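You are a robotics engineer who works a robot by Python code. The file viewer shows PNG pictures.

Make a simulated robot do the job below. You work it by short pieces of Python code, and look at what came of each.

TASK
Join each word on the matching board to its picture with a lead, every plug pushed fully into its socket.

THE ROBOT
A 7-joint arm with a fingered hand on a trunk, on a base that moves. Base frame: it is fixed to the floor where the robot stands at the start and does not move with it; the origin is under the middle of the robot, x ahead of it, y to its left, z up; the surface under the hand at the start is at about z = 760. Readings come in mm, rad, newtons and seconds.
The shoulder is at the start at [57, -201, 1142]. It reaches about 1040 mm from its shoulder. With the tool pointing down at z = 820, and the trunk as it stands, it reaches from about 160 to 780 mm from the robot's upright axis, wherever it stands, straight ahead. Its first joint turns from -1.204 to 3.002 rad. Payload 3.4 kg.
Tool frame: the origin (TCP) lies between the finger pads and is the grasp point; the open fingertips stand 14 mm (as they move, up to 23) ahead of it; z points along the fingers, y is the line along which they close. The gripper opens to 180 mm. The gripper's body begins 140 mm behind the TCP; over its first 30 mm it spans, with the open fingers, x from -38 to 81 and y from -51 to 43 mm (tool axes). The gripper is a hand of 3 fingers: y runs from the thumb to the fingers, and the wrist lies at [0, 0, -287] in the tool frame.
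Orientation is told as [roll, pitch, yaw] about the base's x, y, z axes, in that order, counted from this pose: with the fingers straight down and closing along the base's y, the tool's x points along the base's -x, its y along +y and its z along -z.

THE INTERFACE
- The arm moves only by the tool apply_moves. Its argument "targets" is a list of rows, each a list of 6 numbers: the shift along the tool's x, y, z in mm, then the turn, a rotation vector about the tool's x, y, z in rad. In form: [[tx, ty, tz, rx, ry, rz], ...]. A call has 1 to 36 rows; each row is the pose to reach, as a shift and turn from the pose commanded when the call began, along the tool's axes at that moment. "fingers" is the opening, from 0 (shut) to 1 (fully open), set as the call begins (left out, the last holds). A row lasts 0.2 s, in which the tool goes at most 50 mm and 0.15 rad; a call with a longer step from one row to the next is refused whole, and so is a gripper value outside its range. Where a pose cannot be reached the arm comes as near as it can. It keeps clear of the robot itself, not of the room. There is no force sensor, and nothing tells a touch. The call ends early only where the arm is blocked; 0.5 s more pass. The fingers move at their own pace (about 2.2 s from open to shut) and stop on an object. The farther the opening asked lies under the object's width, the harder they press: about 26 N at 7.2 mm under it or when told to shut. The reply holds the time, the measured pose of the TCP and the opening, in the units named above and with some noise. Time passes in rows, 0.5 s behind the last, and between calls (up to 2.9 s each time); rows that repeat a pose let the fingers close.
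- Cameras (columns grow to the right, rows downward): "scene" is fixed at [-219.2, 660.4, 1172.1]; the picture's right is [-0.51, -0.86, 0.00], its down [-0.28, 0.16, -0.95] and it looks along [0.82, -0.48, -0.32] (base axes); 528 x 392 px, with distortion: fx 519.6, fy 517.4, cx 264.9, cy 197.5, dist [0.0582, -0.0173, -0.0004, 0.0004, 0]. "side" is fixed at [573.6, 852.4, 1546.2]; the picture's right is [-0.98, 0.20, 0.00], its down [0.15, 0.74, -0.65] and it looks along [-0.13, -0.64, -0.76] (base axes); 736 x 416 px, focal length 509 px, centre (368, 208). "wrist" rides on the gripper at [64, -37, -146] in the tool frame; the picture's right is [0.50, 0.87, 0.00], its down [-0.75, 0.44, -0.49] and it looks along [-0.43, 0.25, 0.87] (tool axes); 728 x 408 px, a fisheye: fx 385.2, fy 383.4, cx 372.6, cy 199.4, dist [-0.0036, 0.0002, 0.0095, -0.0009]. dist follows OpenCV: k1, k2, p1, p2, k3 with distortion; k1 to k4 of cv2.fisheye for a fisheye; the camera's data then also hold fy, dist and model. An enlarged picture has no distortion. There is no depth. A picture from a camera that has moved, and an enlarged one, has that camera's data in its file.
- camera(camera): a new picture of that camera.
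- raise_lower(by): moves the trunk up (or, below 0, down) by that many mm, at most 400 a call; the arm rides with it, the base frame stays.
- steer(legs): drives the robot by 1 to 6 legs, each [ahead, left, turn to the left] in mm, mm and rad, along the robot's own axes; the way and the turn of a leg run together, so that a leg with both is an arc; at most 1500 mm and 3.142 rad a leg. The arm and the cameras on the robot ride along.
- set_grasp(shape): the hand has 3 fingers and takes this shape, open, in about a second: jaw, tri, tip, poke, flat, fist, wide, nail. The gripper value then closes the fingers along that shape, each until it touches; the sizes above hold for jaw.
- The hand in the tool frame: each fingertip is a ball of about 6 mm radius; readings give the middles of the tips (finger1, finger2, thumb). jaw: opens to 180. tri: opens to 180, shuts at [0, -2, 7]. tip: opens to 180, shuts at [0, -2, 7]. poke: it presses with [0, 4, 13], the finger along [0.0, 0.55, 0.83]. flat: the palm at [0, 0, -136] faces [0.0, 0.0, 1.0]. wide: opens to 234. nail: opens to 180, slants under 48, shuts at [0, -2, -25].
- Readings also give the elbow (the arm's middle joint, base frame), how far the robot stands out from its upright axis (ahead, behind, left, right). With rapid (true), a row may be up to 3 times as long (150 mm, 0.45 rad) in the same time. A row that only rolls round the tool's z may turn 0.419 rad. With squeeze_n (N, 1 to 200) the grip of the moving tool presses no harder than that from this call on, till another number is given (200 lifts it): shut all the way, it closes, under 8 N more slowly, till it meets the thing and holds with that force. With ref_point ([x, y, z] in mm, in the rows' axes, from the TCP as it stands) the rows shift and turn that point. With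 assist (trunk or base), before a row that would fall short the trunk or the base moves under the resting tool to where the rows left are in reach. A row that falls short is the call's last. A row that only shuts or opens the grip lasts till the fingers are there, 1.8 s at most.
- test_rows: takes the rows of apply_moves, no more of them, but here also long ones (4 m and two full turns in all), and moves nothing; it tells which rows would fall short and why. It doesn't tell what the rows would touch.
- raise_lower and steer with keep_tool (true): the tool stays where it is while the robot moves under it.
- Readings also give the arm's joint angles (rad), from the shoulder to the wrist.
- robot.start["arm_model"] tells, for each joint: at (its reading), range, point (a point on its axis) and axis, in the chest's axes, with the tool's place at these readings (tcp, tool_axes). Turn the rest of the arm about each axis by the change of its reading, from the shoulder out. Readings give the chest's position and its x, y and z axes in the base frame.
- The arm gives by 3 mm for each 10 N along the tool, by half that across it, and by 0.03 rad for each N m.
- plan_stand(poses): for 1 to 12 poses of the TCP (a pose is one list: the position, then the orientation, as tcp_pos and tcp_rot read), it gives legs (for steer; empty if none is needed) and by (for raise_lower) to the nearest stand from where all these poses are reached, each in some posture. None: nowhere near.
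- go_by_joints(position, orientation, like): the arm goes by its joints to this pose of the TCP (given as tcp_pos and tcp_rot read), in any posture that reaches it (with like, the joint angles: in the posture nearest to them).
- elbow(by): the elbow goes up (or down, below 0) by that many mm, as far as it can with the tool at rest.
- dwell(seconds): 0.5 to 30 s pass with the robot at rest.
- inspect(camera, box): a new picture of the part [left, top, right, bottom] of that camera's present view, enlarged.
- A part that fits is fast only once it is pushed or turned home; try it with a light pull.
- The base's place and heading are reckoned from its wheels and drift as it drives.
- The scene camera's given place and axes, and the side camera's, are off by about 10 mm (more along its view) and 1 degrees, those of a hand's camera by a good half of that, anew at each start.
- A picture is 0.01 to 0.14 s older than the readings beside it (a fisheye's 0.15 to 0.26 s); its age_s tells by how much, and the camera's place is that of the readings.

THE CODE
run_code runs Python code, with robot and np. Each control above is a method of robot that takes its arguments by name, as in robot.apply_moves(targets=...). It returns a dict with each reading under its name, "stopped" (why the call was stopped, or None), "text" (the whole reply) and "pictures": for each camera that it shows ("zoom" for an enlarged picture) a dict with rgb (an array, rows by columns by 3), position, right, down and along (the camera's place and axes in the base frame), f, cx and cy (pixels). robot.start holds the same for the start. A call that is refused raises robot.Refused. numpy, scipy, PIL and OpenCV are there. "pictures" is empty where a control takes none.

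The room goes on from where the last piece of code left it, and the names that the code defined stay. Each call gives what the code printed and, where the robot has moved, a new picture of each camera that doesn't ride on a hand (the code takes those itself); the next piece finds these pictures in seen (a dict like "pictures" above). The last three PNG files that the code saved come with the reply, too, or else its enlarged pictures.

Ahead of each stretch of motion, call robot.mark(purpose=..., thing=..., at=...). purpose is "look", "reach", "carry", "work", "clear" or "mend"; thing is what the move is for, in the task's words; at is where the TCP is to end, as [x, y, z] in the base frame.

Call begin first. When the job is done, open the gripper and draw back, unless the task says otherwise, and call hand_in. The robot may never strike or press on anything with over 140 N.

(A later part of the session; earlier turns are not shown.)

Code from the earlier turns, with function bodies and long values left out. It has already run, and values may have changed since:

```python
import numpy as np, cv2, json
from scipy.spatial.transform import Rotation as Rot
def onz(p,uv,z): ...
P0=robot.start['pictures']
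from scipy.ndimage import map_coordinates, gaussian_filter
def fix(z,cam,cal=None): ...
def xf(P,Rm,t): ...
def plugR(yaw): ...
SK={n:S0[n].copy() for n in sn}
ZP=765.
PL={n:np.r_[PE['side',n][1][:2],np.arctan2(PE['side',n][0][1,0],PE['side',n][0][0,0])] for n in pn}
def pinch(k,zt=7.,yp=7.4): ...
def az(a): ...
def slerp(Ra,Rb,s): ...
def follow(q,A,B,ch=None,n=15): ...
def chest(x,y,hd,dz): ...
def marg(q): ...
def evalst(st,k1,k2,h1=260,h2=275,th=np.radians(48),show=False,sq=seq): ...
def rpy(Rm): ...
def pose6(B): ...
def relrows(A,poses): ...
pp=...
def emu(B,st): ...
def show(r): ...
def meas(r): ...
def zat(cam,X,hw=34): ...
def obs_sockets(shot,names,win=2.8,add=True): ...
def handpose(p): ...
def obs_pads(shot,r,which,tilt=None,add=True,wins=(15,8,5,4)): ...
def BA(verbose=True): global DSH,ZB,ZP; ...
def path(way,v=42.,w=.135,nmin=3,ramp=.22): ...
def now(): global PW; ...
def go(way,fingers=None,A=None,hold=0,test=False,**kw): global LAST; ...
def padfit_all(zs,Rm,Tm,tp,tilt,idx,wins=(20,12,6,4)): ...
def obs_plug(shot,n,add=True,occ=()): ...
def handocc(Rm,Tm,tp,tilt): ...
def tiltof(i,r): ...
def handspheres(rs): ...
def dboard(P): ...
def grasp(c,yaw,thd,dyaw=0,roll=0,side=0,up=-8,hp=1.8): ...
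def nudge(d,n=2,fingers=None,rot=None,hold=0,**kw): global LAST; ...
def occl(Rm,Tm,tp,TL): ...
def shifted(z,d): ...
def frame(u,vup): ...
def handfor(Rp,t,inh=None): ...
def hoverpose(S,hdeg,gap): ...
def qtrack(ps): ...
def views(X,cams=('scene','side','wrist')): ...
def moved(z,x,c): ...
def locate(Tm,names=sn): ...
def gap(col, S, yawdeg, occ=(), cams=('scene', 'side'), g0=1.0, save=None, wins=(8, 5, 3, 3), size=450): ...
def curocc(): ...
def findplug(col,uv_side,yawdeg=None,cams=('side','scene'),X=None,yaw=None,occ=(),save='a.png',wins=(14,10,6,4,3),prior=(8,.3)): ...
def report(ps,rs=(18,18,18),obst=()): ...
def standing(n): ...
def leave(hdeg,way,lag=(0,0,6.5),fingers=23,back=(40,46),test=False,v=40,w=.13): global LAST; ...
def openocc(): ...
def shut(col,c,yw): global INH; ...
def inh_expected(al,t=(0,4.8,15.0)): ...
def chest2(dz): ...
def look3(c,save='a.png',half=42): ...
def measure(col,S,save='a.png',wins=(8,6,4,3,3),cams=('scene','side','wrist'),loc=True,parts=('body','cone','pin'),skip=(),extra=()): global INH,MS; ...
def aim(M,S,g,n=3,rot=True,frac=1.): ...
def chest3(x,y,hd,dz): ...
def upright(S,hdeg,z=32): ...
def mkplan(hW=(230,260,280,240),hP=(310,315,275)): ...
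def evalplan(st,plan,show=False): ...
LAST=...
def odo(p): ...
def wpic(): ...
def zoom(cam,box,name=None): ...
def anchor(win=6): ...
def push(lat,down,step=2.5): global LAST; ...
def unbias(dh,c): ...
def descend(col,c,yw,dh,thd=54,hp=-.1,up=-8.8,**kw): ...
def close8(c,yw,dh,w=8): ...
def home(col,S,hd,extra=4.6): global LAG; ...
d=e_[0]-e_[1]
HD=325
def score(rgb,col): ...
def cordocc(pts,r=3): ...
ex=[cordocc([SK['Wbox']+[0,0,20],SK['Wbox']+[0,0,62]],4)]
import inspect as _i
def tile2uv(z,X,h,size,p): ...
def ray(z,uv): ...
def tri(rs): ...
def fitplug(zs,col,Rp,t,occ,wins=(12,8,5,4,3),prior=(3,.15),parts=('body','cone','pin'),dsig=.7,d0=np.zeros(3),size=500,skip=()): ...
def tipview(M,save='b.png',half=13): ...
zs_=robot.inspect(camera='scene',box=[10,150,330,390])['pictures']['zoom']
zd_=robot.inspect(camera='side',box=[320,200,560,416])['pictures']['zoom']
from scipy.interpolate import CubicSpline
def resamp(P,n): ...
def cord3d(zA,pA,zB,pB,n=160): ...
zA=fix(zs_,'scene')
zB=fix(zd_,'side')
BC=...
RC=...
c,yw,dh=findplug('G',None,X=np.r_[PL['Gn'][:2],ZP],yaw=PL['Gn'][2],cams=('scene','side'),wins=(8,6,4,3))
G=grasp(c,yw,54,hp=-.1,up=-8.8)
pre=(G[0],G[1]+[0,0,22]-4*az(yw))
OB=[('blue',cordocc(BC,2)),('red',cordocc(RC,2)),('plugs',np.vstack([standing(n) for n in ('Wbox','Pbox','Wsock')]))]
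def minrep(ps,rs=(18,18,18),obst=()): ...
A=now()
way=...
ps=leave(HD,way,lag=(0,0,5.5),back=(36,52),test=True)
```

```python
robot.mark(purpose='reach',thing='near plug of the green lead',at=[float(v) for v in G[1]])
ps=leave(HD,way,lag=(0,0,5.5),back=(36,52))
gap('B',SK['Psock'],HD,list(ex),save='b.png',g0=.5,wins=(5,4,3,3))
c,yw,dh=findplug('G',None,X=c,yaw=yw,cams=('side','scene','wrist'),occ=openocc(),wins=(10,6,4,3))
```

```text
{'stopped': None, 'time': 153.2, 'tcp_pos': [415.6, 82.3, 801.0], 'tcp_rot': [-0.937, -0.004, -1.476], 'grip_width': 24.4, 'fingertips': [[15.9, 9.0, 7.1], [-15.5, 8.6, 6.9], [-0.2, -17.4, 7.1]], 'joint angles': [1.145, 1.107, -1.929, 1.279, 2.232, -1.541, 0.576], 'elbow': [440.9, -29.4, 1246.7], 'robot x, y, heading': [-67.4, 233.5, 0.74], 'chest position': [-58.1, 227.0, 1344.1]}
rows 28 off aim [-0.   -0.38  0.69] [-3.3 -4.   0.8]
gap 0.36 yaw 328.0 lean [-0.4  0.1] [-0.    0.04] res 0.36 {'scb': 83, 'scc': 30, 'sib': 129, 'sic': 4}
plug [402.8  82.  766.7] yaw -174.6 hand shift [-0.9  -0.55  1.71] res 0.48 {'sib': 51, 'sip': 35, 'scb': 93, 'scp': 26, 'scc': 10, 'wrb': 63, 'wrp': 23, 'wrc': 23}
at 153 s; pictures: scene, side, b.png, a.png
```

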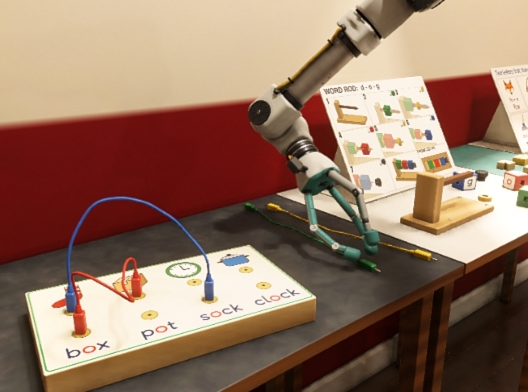

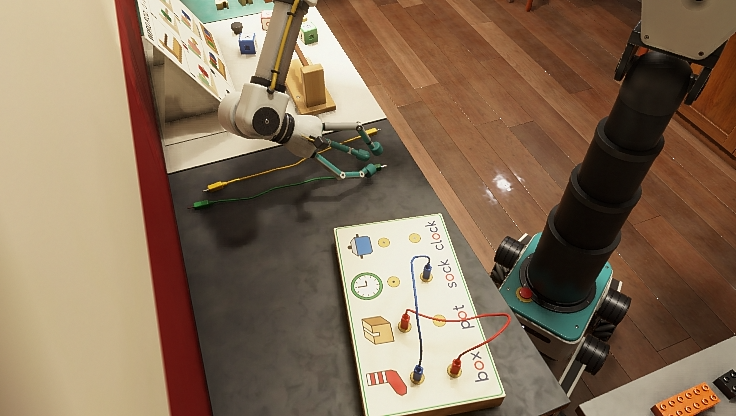

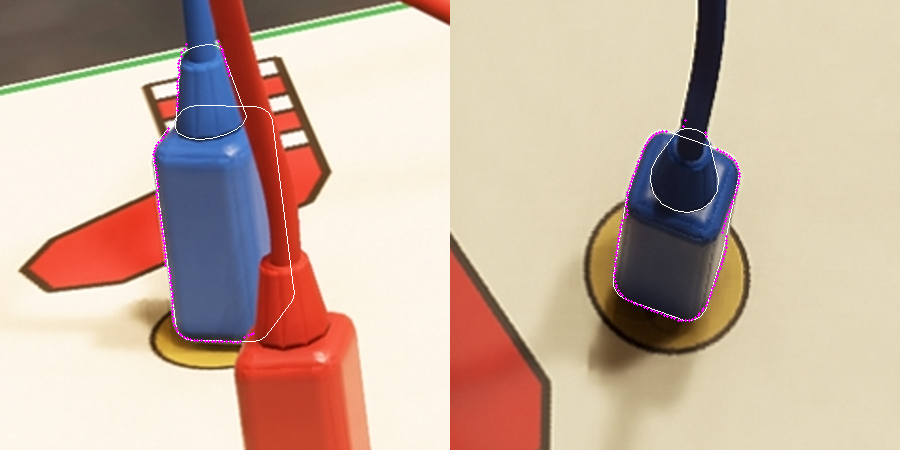

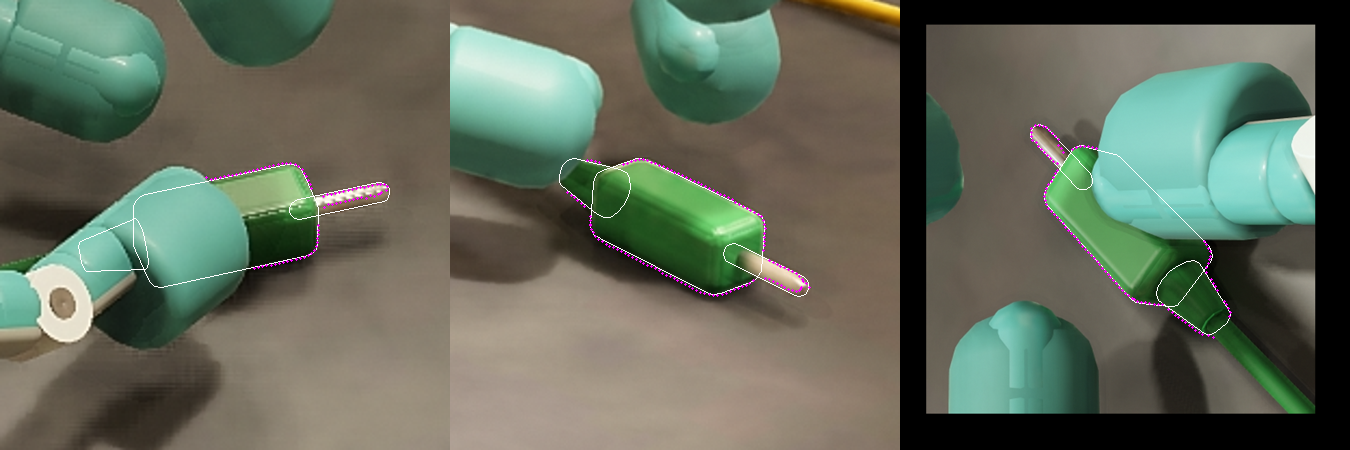

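```python
c,yw,dh,tp=descend('G',c,yw,dh)
```

```text
{'stopped': None, 'time': 154.7, 'tcp_pos': [414.7, 81.6, 779.8], 'tcp_rot': [-0.939, -0.003, -1.475], 'grip_width': 24.4, 'fingertips': [[15.9, 9.0, 7.1], [-15.5, 8.6, 6.9], [-0.2, -17.4, 7.1]], 'joint angles': [1.091, 1.063, -1.916, 1.213, 2.241, -1.525, 0.541], 'elbow': [436.1, -9.1, 1234.9], 'robot x, y, heading': [-67.4, 233.5, 0.74], 'chest position': [-58.0, 227.2, 1344.1]}
rows 6 off aim [-0.76 -0.76  1.63] [ 0.3 -0.2  1.3]
plug [403.   82.1 766.7] yaw -174.8 hand shift [-0.81 -0.13  0.92] res 0.47 {'sib': 52, 'sip': 35, 'sic': 19, 'scb': 44, 'scp': 26, 'scc': 9, 'wrb': 77, 'wrp': 13, 'wrc': 16}
tips in plug frame
 [[ -8.  -15.2  -0.5]
 [ -8.1  16.2  -0. ]
 [  7.4   1.   20.9]]
at 155 s; pictures: scene, side, a.png
```

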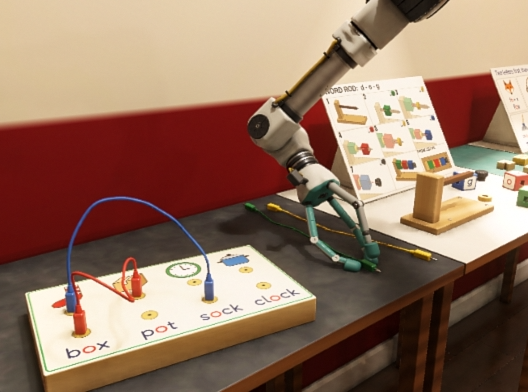

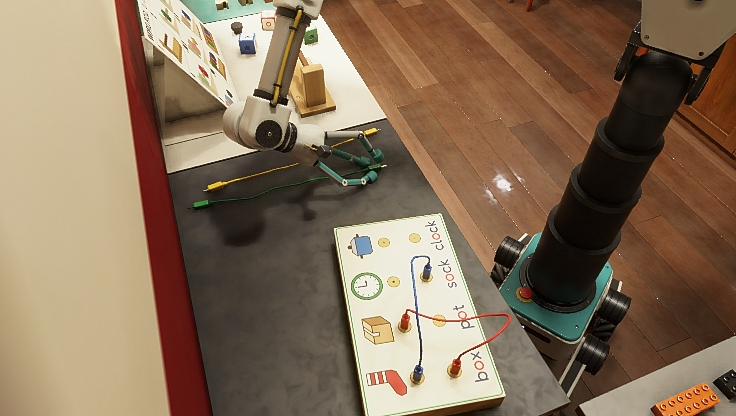

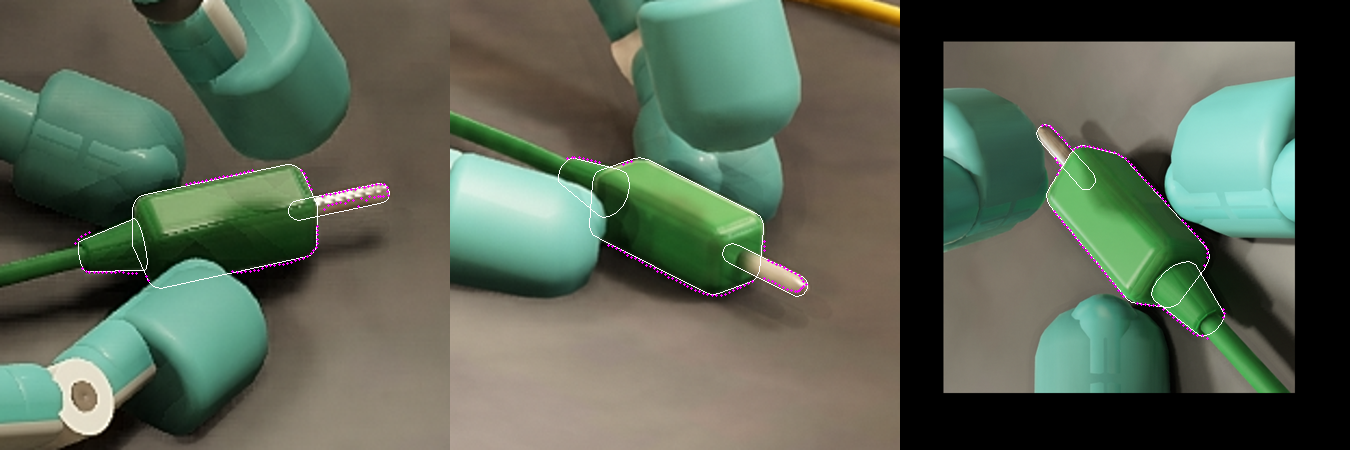

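```python
close8(c,yw,dh,w=8.2)
INH=inh_expected(32,(0,3.2,14.3)); S=SK['Wclock']; HD=255
A=now(); H=hoverpose(S,HD,9)
way=[(A[0],A[1]+[0,0,28]),(slerp(A[0],H[0],.55),np.array([385,195,875.])),(H[0],H[1]+[0,0,24]),H]
ps=go(way,test=True); OB=[('blue',cordocc(BC,2)),('red',cordocc(RC,2)),('plugs',np.vstack([standing(n) for n in ('Wbox','Pbox','Wsock','Psock')]))]
minrep(ps,rs=(11,11,8),obst=OB); qtrack(ps)
print([ (p[1]+p[0]@(INH[1]+29*INH[0][:,0])).round(0).tolist() for p in ps])
```

```text
None 156.2 moved [ 0.2  -0.31 -0.37] [ 0.1 -0.7  0.3] asked [0. 0. 0.] grip 14.2 [[10.3, 2.0, 5.7], [-10.1, 2.1, 6.2], [-0.2, -3.3, 2.1]]
[[-5.3 -9.3  5.7]
 [-5.  11.1  5.3]
 [-5.1  1.2 12.1]]
NOT MOVED 18 every row is in reach
fingertips at the last pose, as now bent (base frame): [[365.0, 306.0, 845.0], [384.0, 300.0, 845.0], [373.0, 297.0, 846.0]]
board [107, 111, 111, 111, 104, 100, 97, 94, 87, 81, 74, 69, 64, 59, 58, 57, 40, 32]
table [11, 36, 63, 76, 84, 90, 94, 96, 98, 99, 100, 101, 100, 99, 98, 97, 80, 72]
blue [249, 253, 245, 226, 209, 195, 183, 174, 167, 159, 150, 140, 129, 116, 101, 83, 78, 77]
red [307, 312, 311, 295, 280, 269, 261, 255, 251, 248, 241, 232, 222, 212, 196, 178, 173, 173]
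plugs [252, 257, 242, 226, 211, 198, 188, 178, 169, 160, 152, 142, 131, 119, 102, 84, 77, 74]
q end [ 0.85  1.45 -1.91  2.34  0.02 -0.6   1.1 ] min margin 0.04 elbow [ 382. -154. 1282.] wrist [ 334.  152. 1092.]
[[375.0, 79.0, 773.0], [375.0, 79.0, 798.0], [372.0, 92.0, 823.0], [369.0, 108.0, 832.0], [367.0, 123.0, 837.0], [366.0, 138.0, 840.0], [365.0, 153.0, 841.0], [365.0, 167.0, 841.0], [366.0, 180.0, 840.0], [367.0, 192.0, 838.0], [369.0, 206.0, 837.0], [371.0, 222.0, 836.0], [372.0, 241.0, 835.0], [373.0, 261.0, 834.0], [375.0, 283.0, 834.0], [375.0, 304.0, 834.0], [376.0, 309.0, 817.0], [376.0, 309.0, 809.0]]
at 156 s; pictures: scene, side, a.png
```

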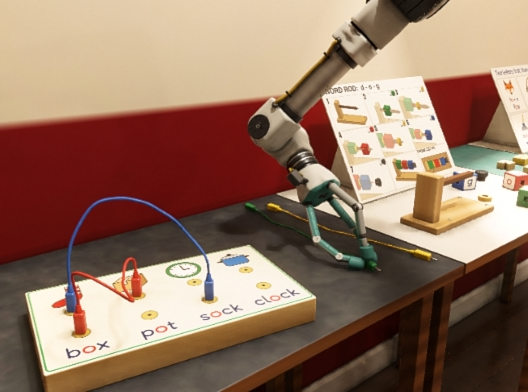

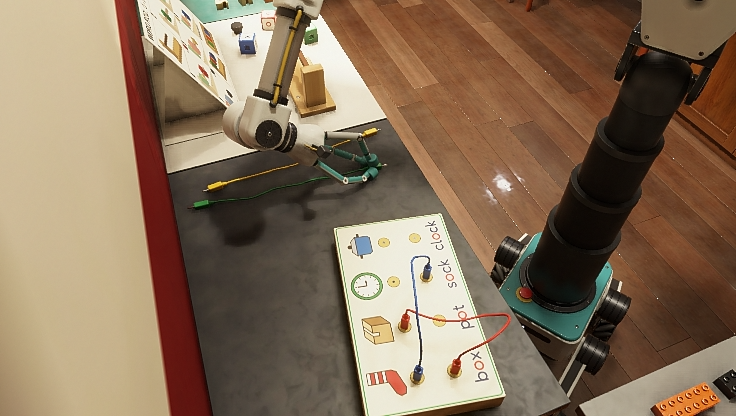

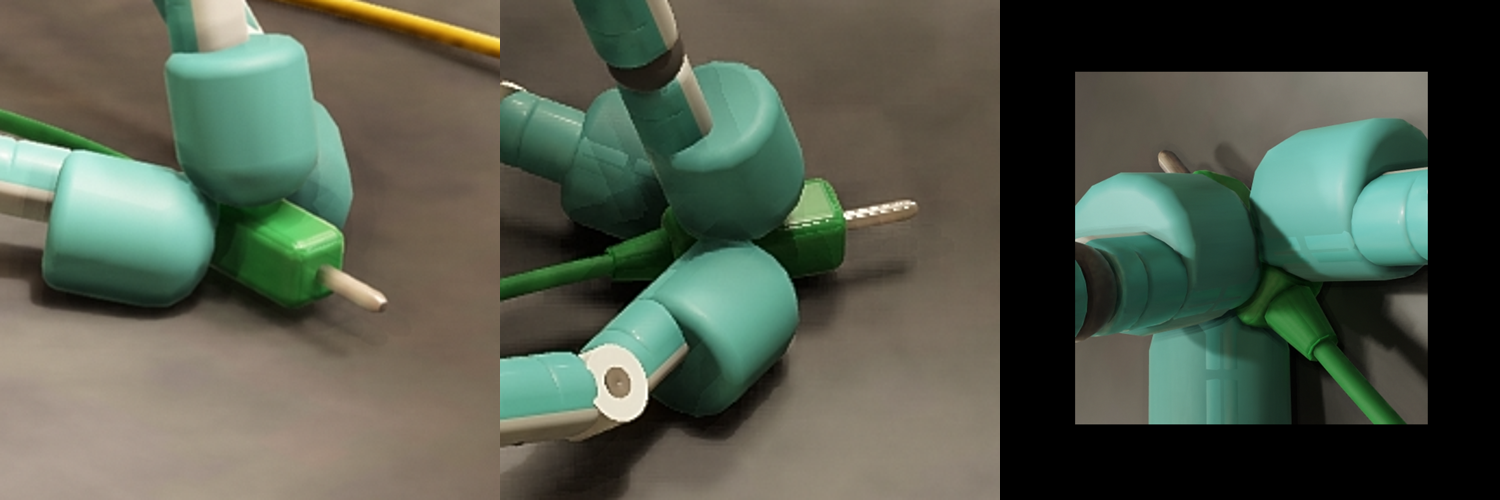

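```python
A=now(); INH=(A[0].T@plugR(yw),A[0].T@(c-A[1]-dh))
M=measure('G',None,loc=False,wins=(10,8,6,4,3))
print('plug centre',(M['t']-c).round(2),'axis',M['Rp'][:,0].round(3),'up',M['Rp'][:,2].round(3)); print(INH[1])
print(((np.array(LAST['fingertips'])-INH[1])@INH[0]).round(1))
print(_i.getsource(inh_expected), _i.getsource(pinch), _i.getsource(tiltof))
```

```text
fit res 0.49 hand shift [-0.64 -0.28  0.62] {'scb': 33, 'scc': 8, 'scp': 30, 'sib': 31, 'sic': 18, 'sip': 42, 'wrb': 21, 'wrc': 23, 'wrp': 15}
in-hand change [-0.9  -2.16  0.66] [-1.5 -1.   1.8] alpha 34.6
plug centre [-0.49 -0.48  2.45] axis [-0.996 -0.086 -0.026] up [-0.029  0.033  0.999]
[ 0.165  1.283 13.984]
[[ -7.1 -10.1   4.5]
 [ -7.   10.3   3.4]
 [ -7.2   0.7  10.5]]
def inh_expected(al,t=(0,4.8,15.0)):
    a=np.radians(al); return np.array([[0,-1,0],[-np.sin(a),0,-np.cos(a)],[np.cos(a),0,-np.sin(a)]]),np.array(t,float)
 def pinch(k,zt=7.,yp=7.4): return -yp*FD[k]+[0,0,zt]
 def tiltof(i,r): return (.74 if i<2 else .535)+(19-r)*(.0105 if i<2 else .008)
at 156 s; pictures: a.png
```

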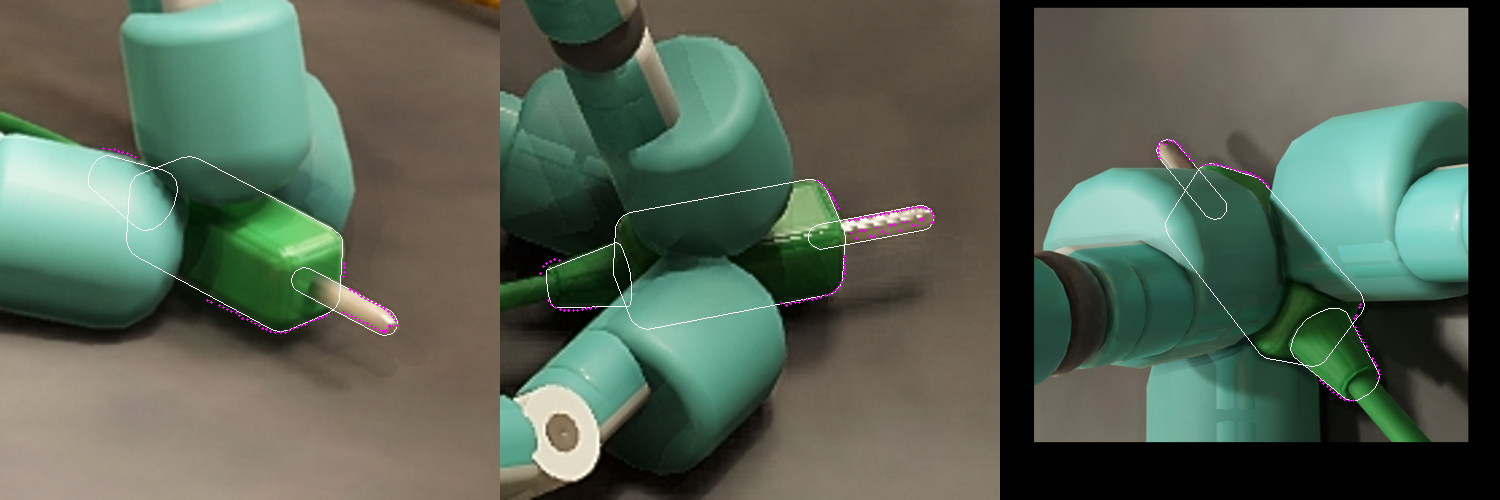

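```python
for hd in (255,265,275,285):
    H=hoverpose(S,hd,9)
    way=[(A[0],A[1]+[0,0,28]),(slerp(A[0],H[0],.55),np.array([385,195,875.])),(H[0],H[1]+[0,0,24]),H]
    print(hd); ps=go(way,test=True); qtrack(ps)
```

```text
255
NOT MOVED 19 every row is in reach
fingertips at the last pose, as now bent (base frame): [[365.0, 307.0, 845.0], [385.0, 302.0, 846.0], [374.0, 298.0, 846.0]]
q end [ 0.83  1.46 -1.91  2.31 -0.09 -0.53  1.15] min margin 0.05 elbow [ 379. -158. 1284.] wrist [ 335.  142. 1085.]
265
NOT MOVED 19 every row is in reach
fingertips at the last pose, as now bent (base frame): [[366.0, 305.0, 845.0], [386.0, 304.0, 846.0], [375.0, 298.0, 846.0]]
q end [ 0.86  1.48 -1.89  2.29  0.15 -0.41  0.8 ] min margin 0.08 elbow [ 377. -162. 1292.] wrist [ 365.  137. 1085.]
275
NOT MOVED 20 every row is in reach
fingertips at the last pose, as now bent (base frame): [[366.0, 303.0, 845.0], [386.0, 306.0, 846.0], [377.0, 298.0, 846.0]]
q end [ 0.9   1.49 -1.85  2.29  0.58 -0.37  0.29] min margin 0.12 elbow [ 379. -161. 1296.] wrist [ 395.  138. 1085.]
285
NOT MOVED 21 every row is in reach
fingertips at the last pose, as now bent (base frame): [[367.0, 302.0, 845.0], [387.0, 307.0, 846.0], [379.0, 298.0, 846.0]]
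q end [ 0.96  1.48 -1.79  2.28  1.06 -0.42 -0.25] min margin 0.16 elbow [ 384. -155. 1296.] wrist [ 424.  143. 1085.]
at 156 s; pictures: scene, side
```

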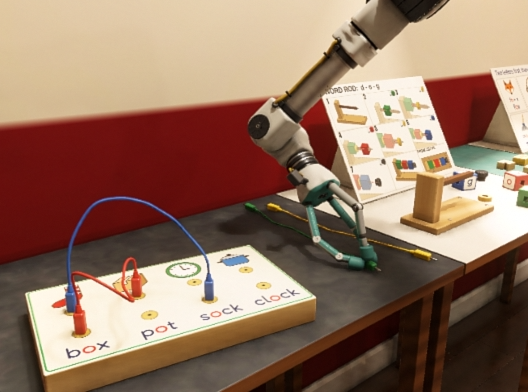

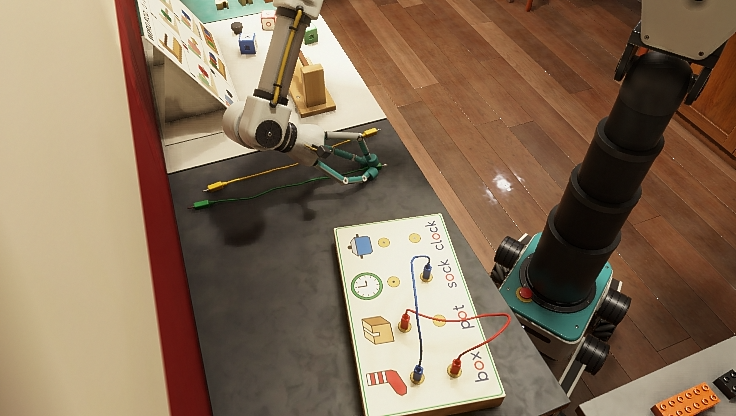

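```python
HD=260; H=hoverpose(S,HD,9)
way=[(A[0],A[1]+[0,0,28]),(slerp(A[0],H[0],.55),np.array([385,195,875.])),(H[0],H[1]+[0,0,24]),H]
robot.mark(purpose='carry',thing='green lead plug to the socket of the word clock',at=[float(v) for v in H[1]])
ps=go(way); OFF=now()[1]-H[1]
M=measure('G',S,wins=(12,8,6,4,3,3)); tipview(M)
```

```text
{'stopped': None, 'time': 160.6, 'tcp_pos': [373.6, 297.8, 849.0], 'tcp_rot': [0.602, -0.006, -0.145], 'grip_width': 13.2, 'fingertips': [[8.6, 2.9, 5.0], [-10.2, 3.0, 4.6], [-0.1, -3.5, 3.8]], 'joint angles': [0.974, 1.48, -2.049, 2.295, -0.035, -0.449, 1.044], 'elbow': [376.2, -154.4, 1296.4], 'robot x, y, heading': [-67.4, 233.5, 0.74], 'chest position': [-58.7, 226.8, 1344.6]}
rows 19 off aim [ 1.1  -0.39 -0.13] [-1.1  2.1 -2.2]
located on [('Wclock', [0.9, 0.5]), ('Pbox', [-0.2, 0.2]), ('Pclock', [0.4, 0.7]), ('Ppot', [0.8, 0.7])] shift [-1.   -0.6   0.04] [ 0.7 -0.5 -4.8] res 0.9
fit res 0.25 hand shift [-0.17  0.15  0.05] {'scb': 53, 'scp': 35, 'sib': 53, 'sip': 14, 'wrb': 9, 'wrc': 26, 'wrp': 6}
in-hand change [-0.4   0.95  0.72] [-2.1 -2.2  2.8] alpha 32.5
tip - socket [0.78 1.29 8.92] axis [ 0.008  0.035 -0.999]
at 161 s; pictures: scene, side, a.png, b.png
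```

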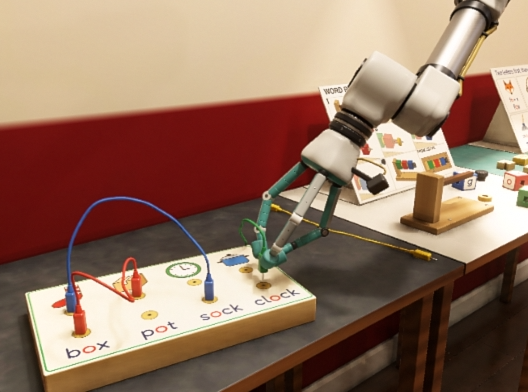

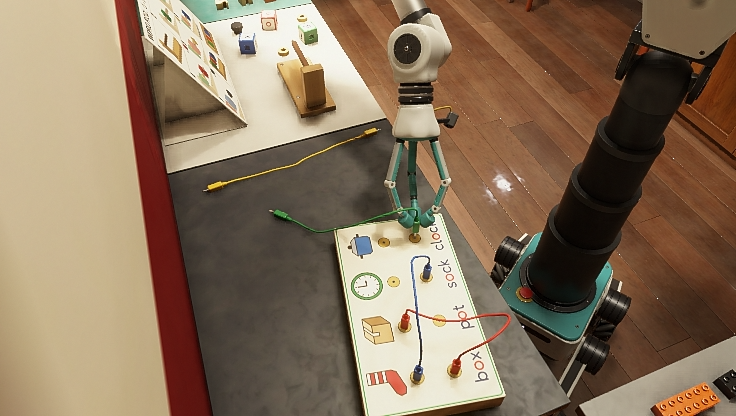

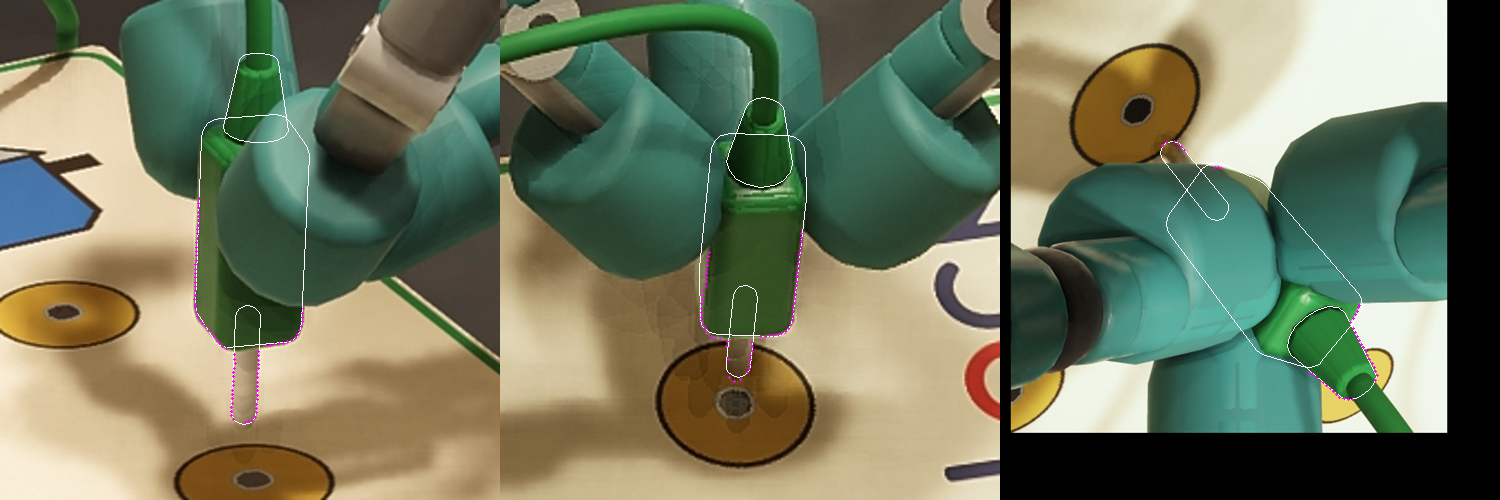

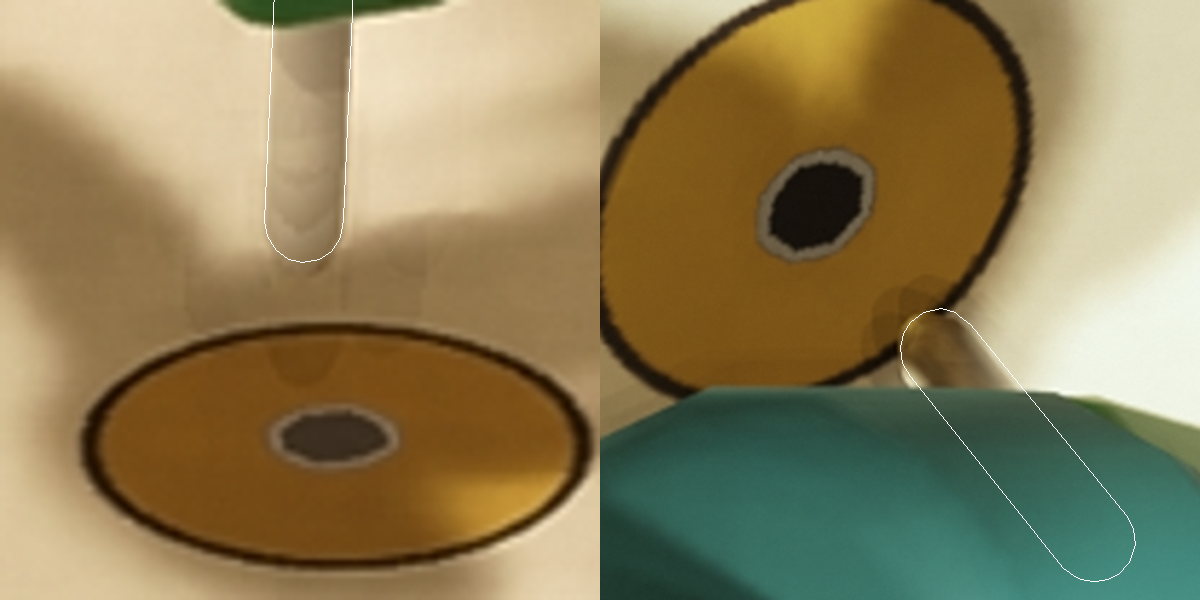

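```python
robot.mark(purpose='work',thing='green lead plug into the socket of the word clock',at=[float(v) for v in M['Th']+[-.8,-1,-23]])
aim(M,S+.6*OFF*np.array([1,1,.5]),1.9)
M=measure('G',S,wins=(6,4,3,3)); tipview(M)
```

```text
None 161.9 moved [-0.48  0.82 -7.91] [-32.4  10.4   1.2] asked [ 0.21 -0.12 -6.69] grip 13.1 [[8.6, 2.9, 5.0], [-8.2, 3.4, 5.2], [0.8, -4.0, 4.0]]
located on [('Wclock', [-0.2, -0.5]), ('Pbox', [-1.7, -2.0]), ('Pclock', [-1.3, -1.3]), ('Ppot', [-1.0, -0.4])] shift [-0.55 -0.48  1.18] [-0.3 -3.1 -4. ] res 0.7
fit res 0.25 hand shift [ 0.03 -0.04 -0.02] {'scb': 54, 'scp': 33, 'sib': 49, 'sip': 15, 'wrb': 13, 'wrc': 20}
in-hand change [0.07 0.12 0.23] [-1.8  1.7 -3. ] alpha 30.7
tip - socket [0.78 1.83 1.61] axis [ 0.007  0.032 -0.999]
at 162 s; pictures: scene, side, a.png, b.png
```

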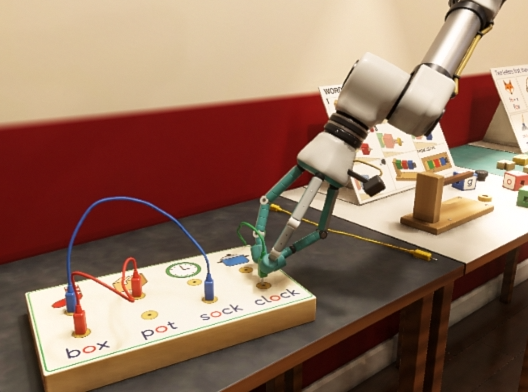

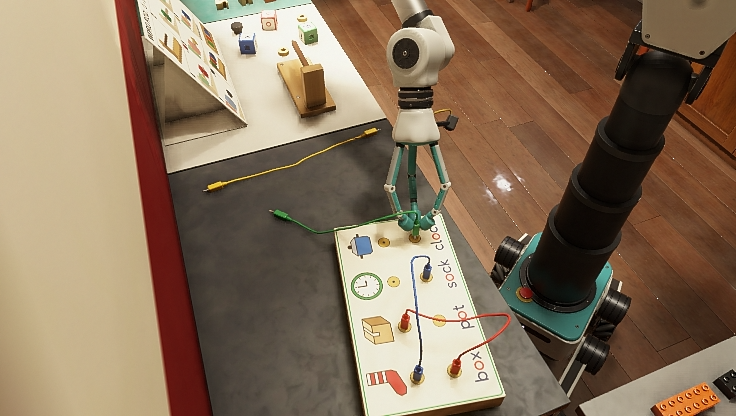

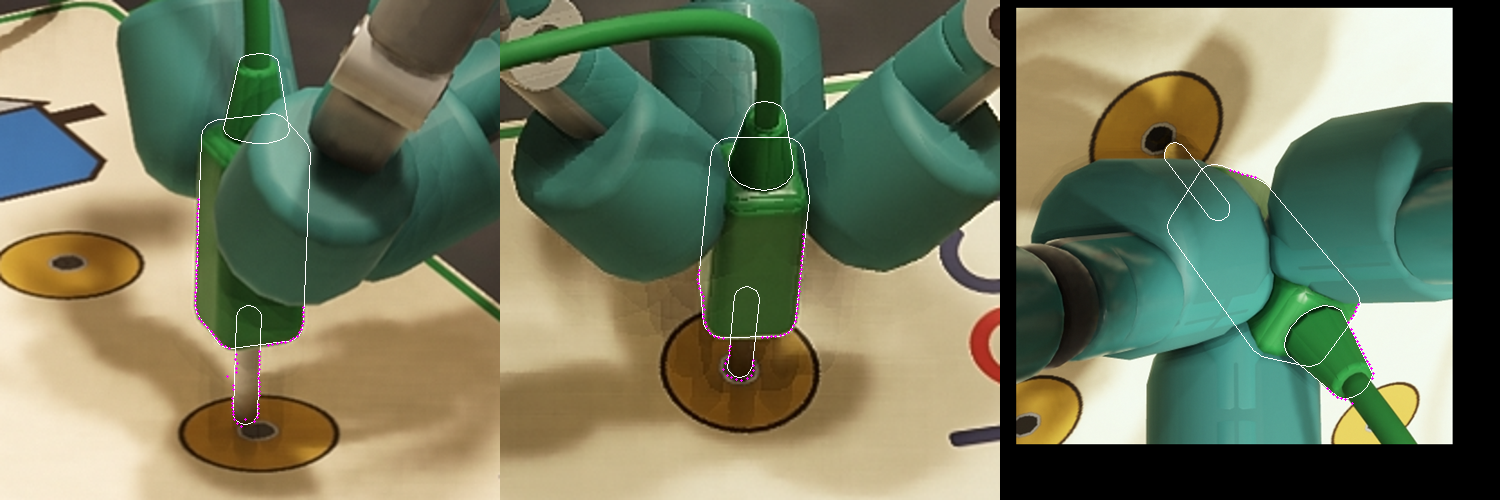

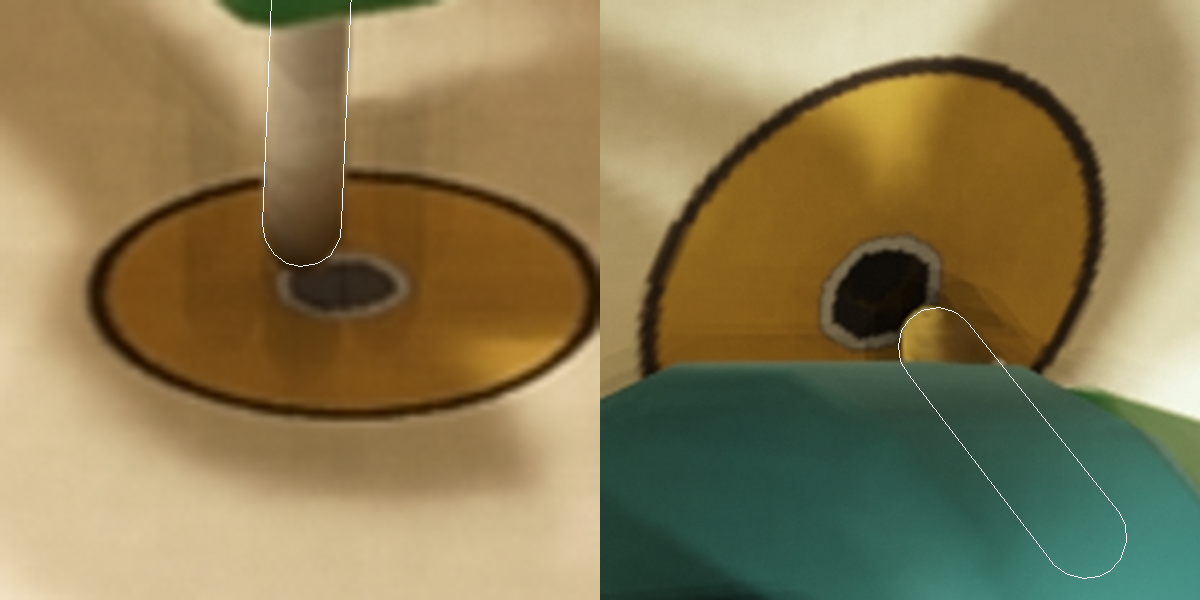

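```python
aim(M,S,1.3,n=1,frac=.6)
M=measure('G',S,wins=(5,4,3,3)); tipview(M)
```

```text
None 162.7 moved [-1.25 -1.33  1.15] [-18.9   2.4  -2. ] asked [-0.6  -1.05 -0.1 ] grip 11.4 [[9.4, 2.8, 5.7], [-9.4, 3.3, 5.1], [0.3, -5.2, 5.3]]
located on [('Wclock', [-0.3, -0.2]), ('Pbox', [-0.8, -0.6]), ('Pclock', [-0.7, -0.4]), ('Ppot', [-0.7, -0.2])] shift [-0.01 -0.1   0.36] [-1.  -2.2 -1.7] res 0.5
fit res 0.24 hand shift [-0.04  0.03  0.02] {'scb': 51, 'scp': 29, 'sib': 52, 'sip': 16, 'wrb': 15, 'wrc': 21}
in-hand change [-0.04  0.33  0.12] [-0.8 -0.6  0.8] alpha 29.9
tip - socket [0.05 0.91 1.84] axis [ 0.007  0.027 -1.   ]
at 163 s; pictures: scene, side, a.png, b.png
```

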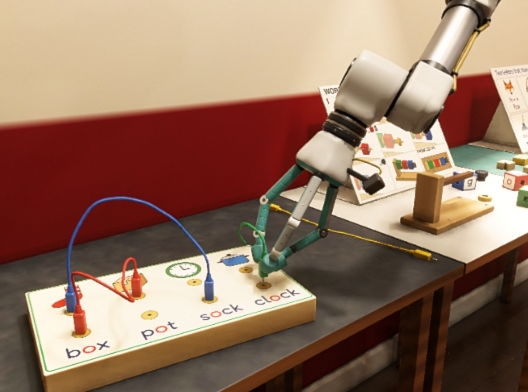

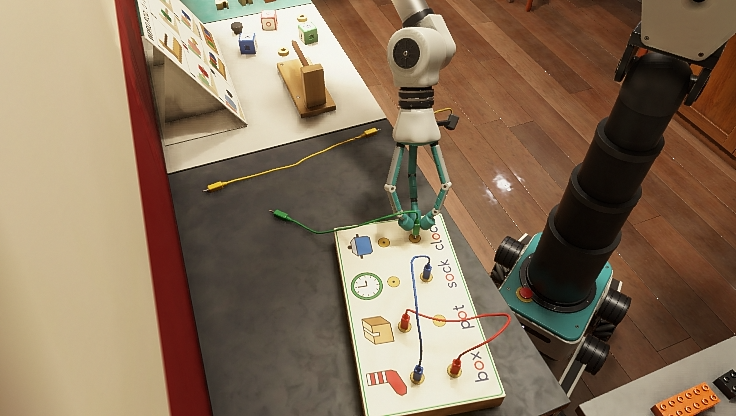

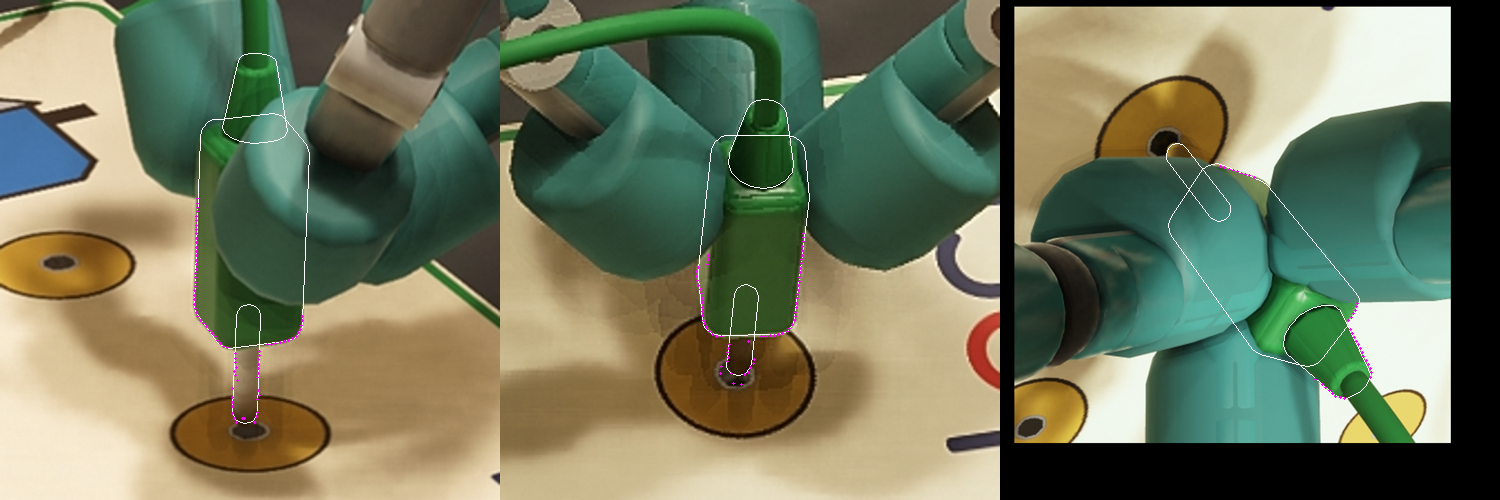

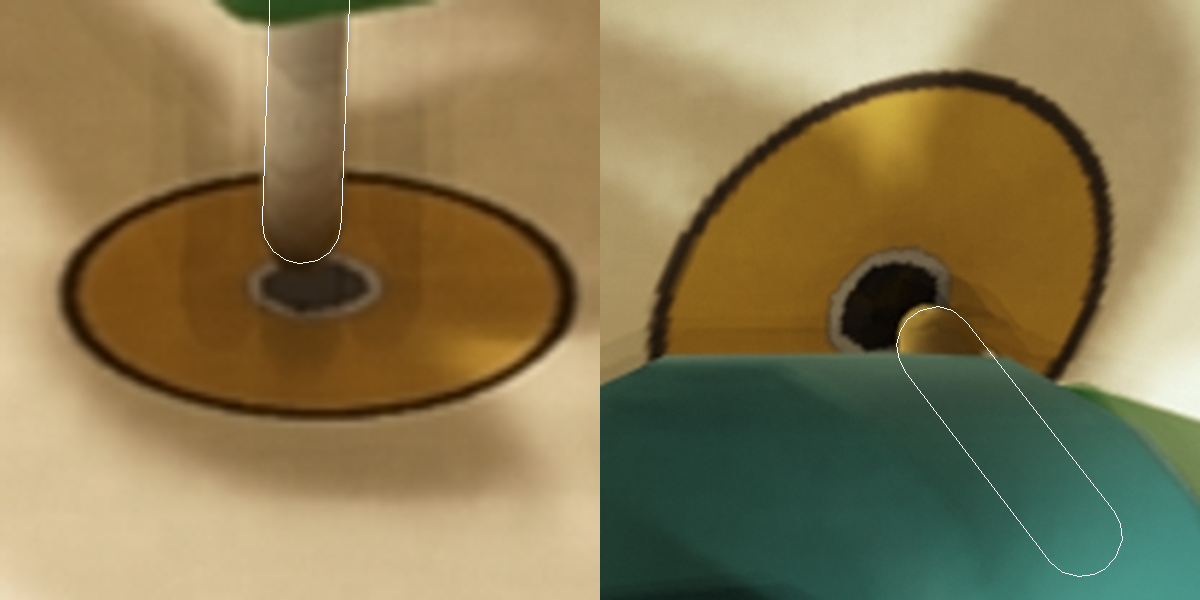

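```python
push(np.array([-.05,-1.05]),9)
M=measure('G',S,wins=(8,5,4,3,3),parts=('body','cone'))
```

```text
None 164.1 moved [ 2.34  0.84 -6.09] asked [-0.05 -1.05 -9.  ] grip 12.4 [[9.4, 3.8, 4.3], [-9.9, 3.3, 4.4], [0.2, -4.0, 4.1]]
located on [('Wclock', [1.5, 1.4]), ('Pbox', [0.8, 1.1]), ('Pclock', [1.1, 1.2]), ('Ppot', [1.3, 1.4])] shift [-1.66 -1.5   0.08] [-0.1 -2.1 -2.5] res 0.7
fit res 0.2 hand shift [-0.07  0.02 -0.01] {'scb': 53, 'sib': 51, 'wrb': 20, 'wrc': 23}
in-hand change [ 0.07  0.22 -0.5 ] [0.7 0.3 1.3] alpha 30.5
tip - socket [ 0.09  0.06 -4.01] axis [-0.01   0.019 -1.   ]
at 164 s; pictures: scene, side, a.png
```

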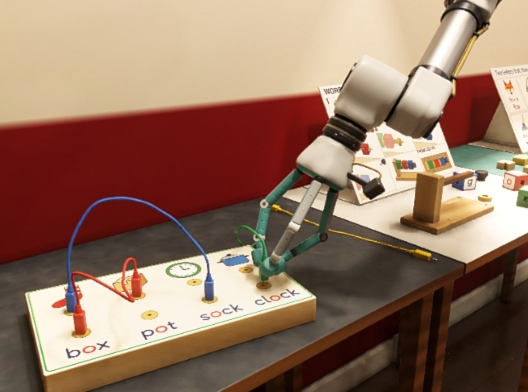

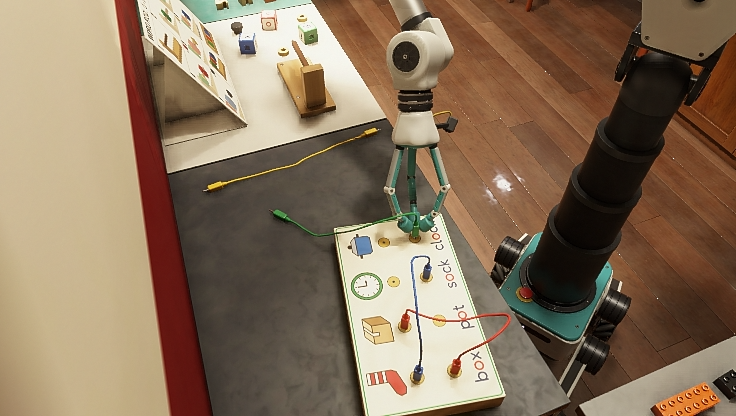

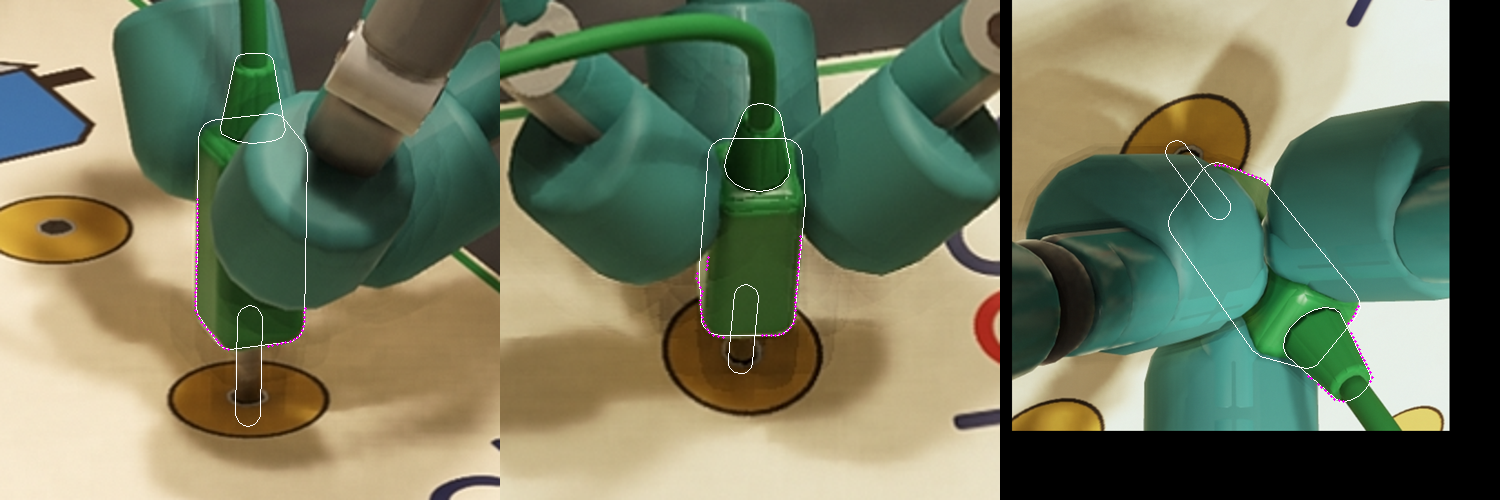

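```python
e=M['tip']-S; hh=az(np.radians(HD))
nudge(-.6*hh*np.array([1,1,0])-[0,0,14+e[2]+3.2],n=5)
g,_=gap('G',S,HD,list(curocc()),save='b.png',g0=.8,wins=(5,4,3,3))
```

```text
None 165.8 moved [ -1.02  -0.92 -12.8 ] [ 4.2 -5.   0.5] asked [  0.1    0.59 -13.19] grip 12.5 [[9.3, 4.0, 5.4], [-9.9, 3.3, 4.4], [0.3, -3.1, 4.4]]
gap 0.26 yaw 262.0 lean [0.4 0.2] [0.06 0.09] res 0.14 {'scb': 66, 'sib': 65}
at 166 s; pictures: scene, side, b.png
```

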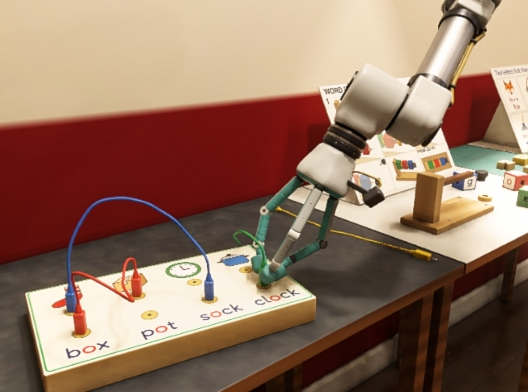

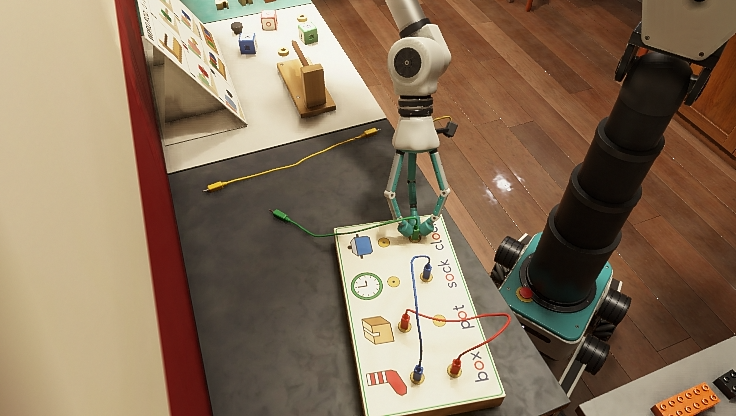

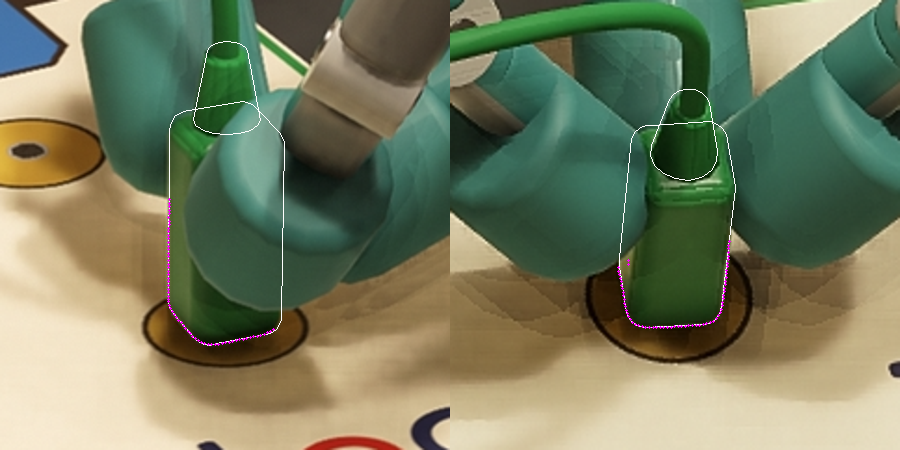

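```python
nudge([0,0,-1.6],n=1)
g,_=gap('G',S,HD,list(curocc()),save='b.png',g0=.4,wins=(5,4,3,3))
pp=onz(fix(P0['side'],'side'),[(268,210),(291,220)],ZP); print(pp); d=pp[0]-pp[1]; y0=np.degrees(np.arctan2(d[1],d[0])); print(y0)
c,yw,dh=findplug('G',[(281,215.5)],y0,cams=('side',))
```

```text
None 166.6 moved [-1.47 -0.4  -0.21] [0.4 1.9 0.7] asked [ 0.   0.  -1.6] grip 15.3 [[9.3, 4.0, 5.4], [-9.7, 5.3, 4.1], [1.2, -2.4, 2.5]]
gap 0.23 yaw 262.0 lean [0.6 0.4] [0.07 0.1 ] res 0.17 {'scb': 62, 'sib': 67}
Traceback (most recent call last):
  File "code121", line 3, in <module>
    pp=onz(fix(P0['side'],'side'),[(268,210),(291,220)],ZP); print(pp); d=pp[0]-pp[1]; y0=np.degrees(np.arctan2(d[1],d[0])); print(y0)
  File "code5", line 15, in onz
    d=ray(p,uv); return p['position']+d*((z-p['position'][2])/d[:,2])[:,None]
  File "code100", line 4, in ray
    d=z['along']+z['right']*(uv[0]-z['cx'])/z['f']+z['down']*(uv[1]-z['cy'])/z['f']; return z['position'],d/np.linalg.norm(d)
                             ~~~~~^~~~~~~~
TypeError: unsupported operand type(s) for -: 'tuple' and 'float'
at 167 s; pictures: scene, side, b.png
```

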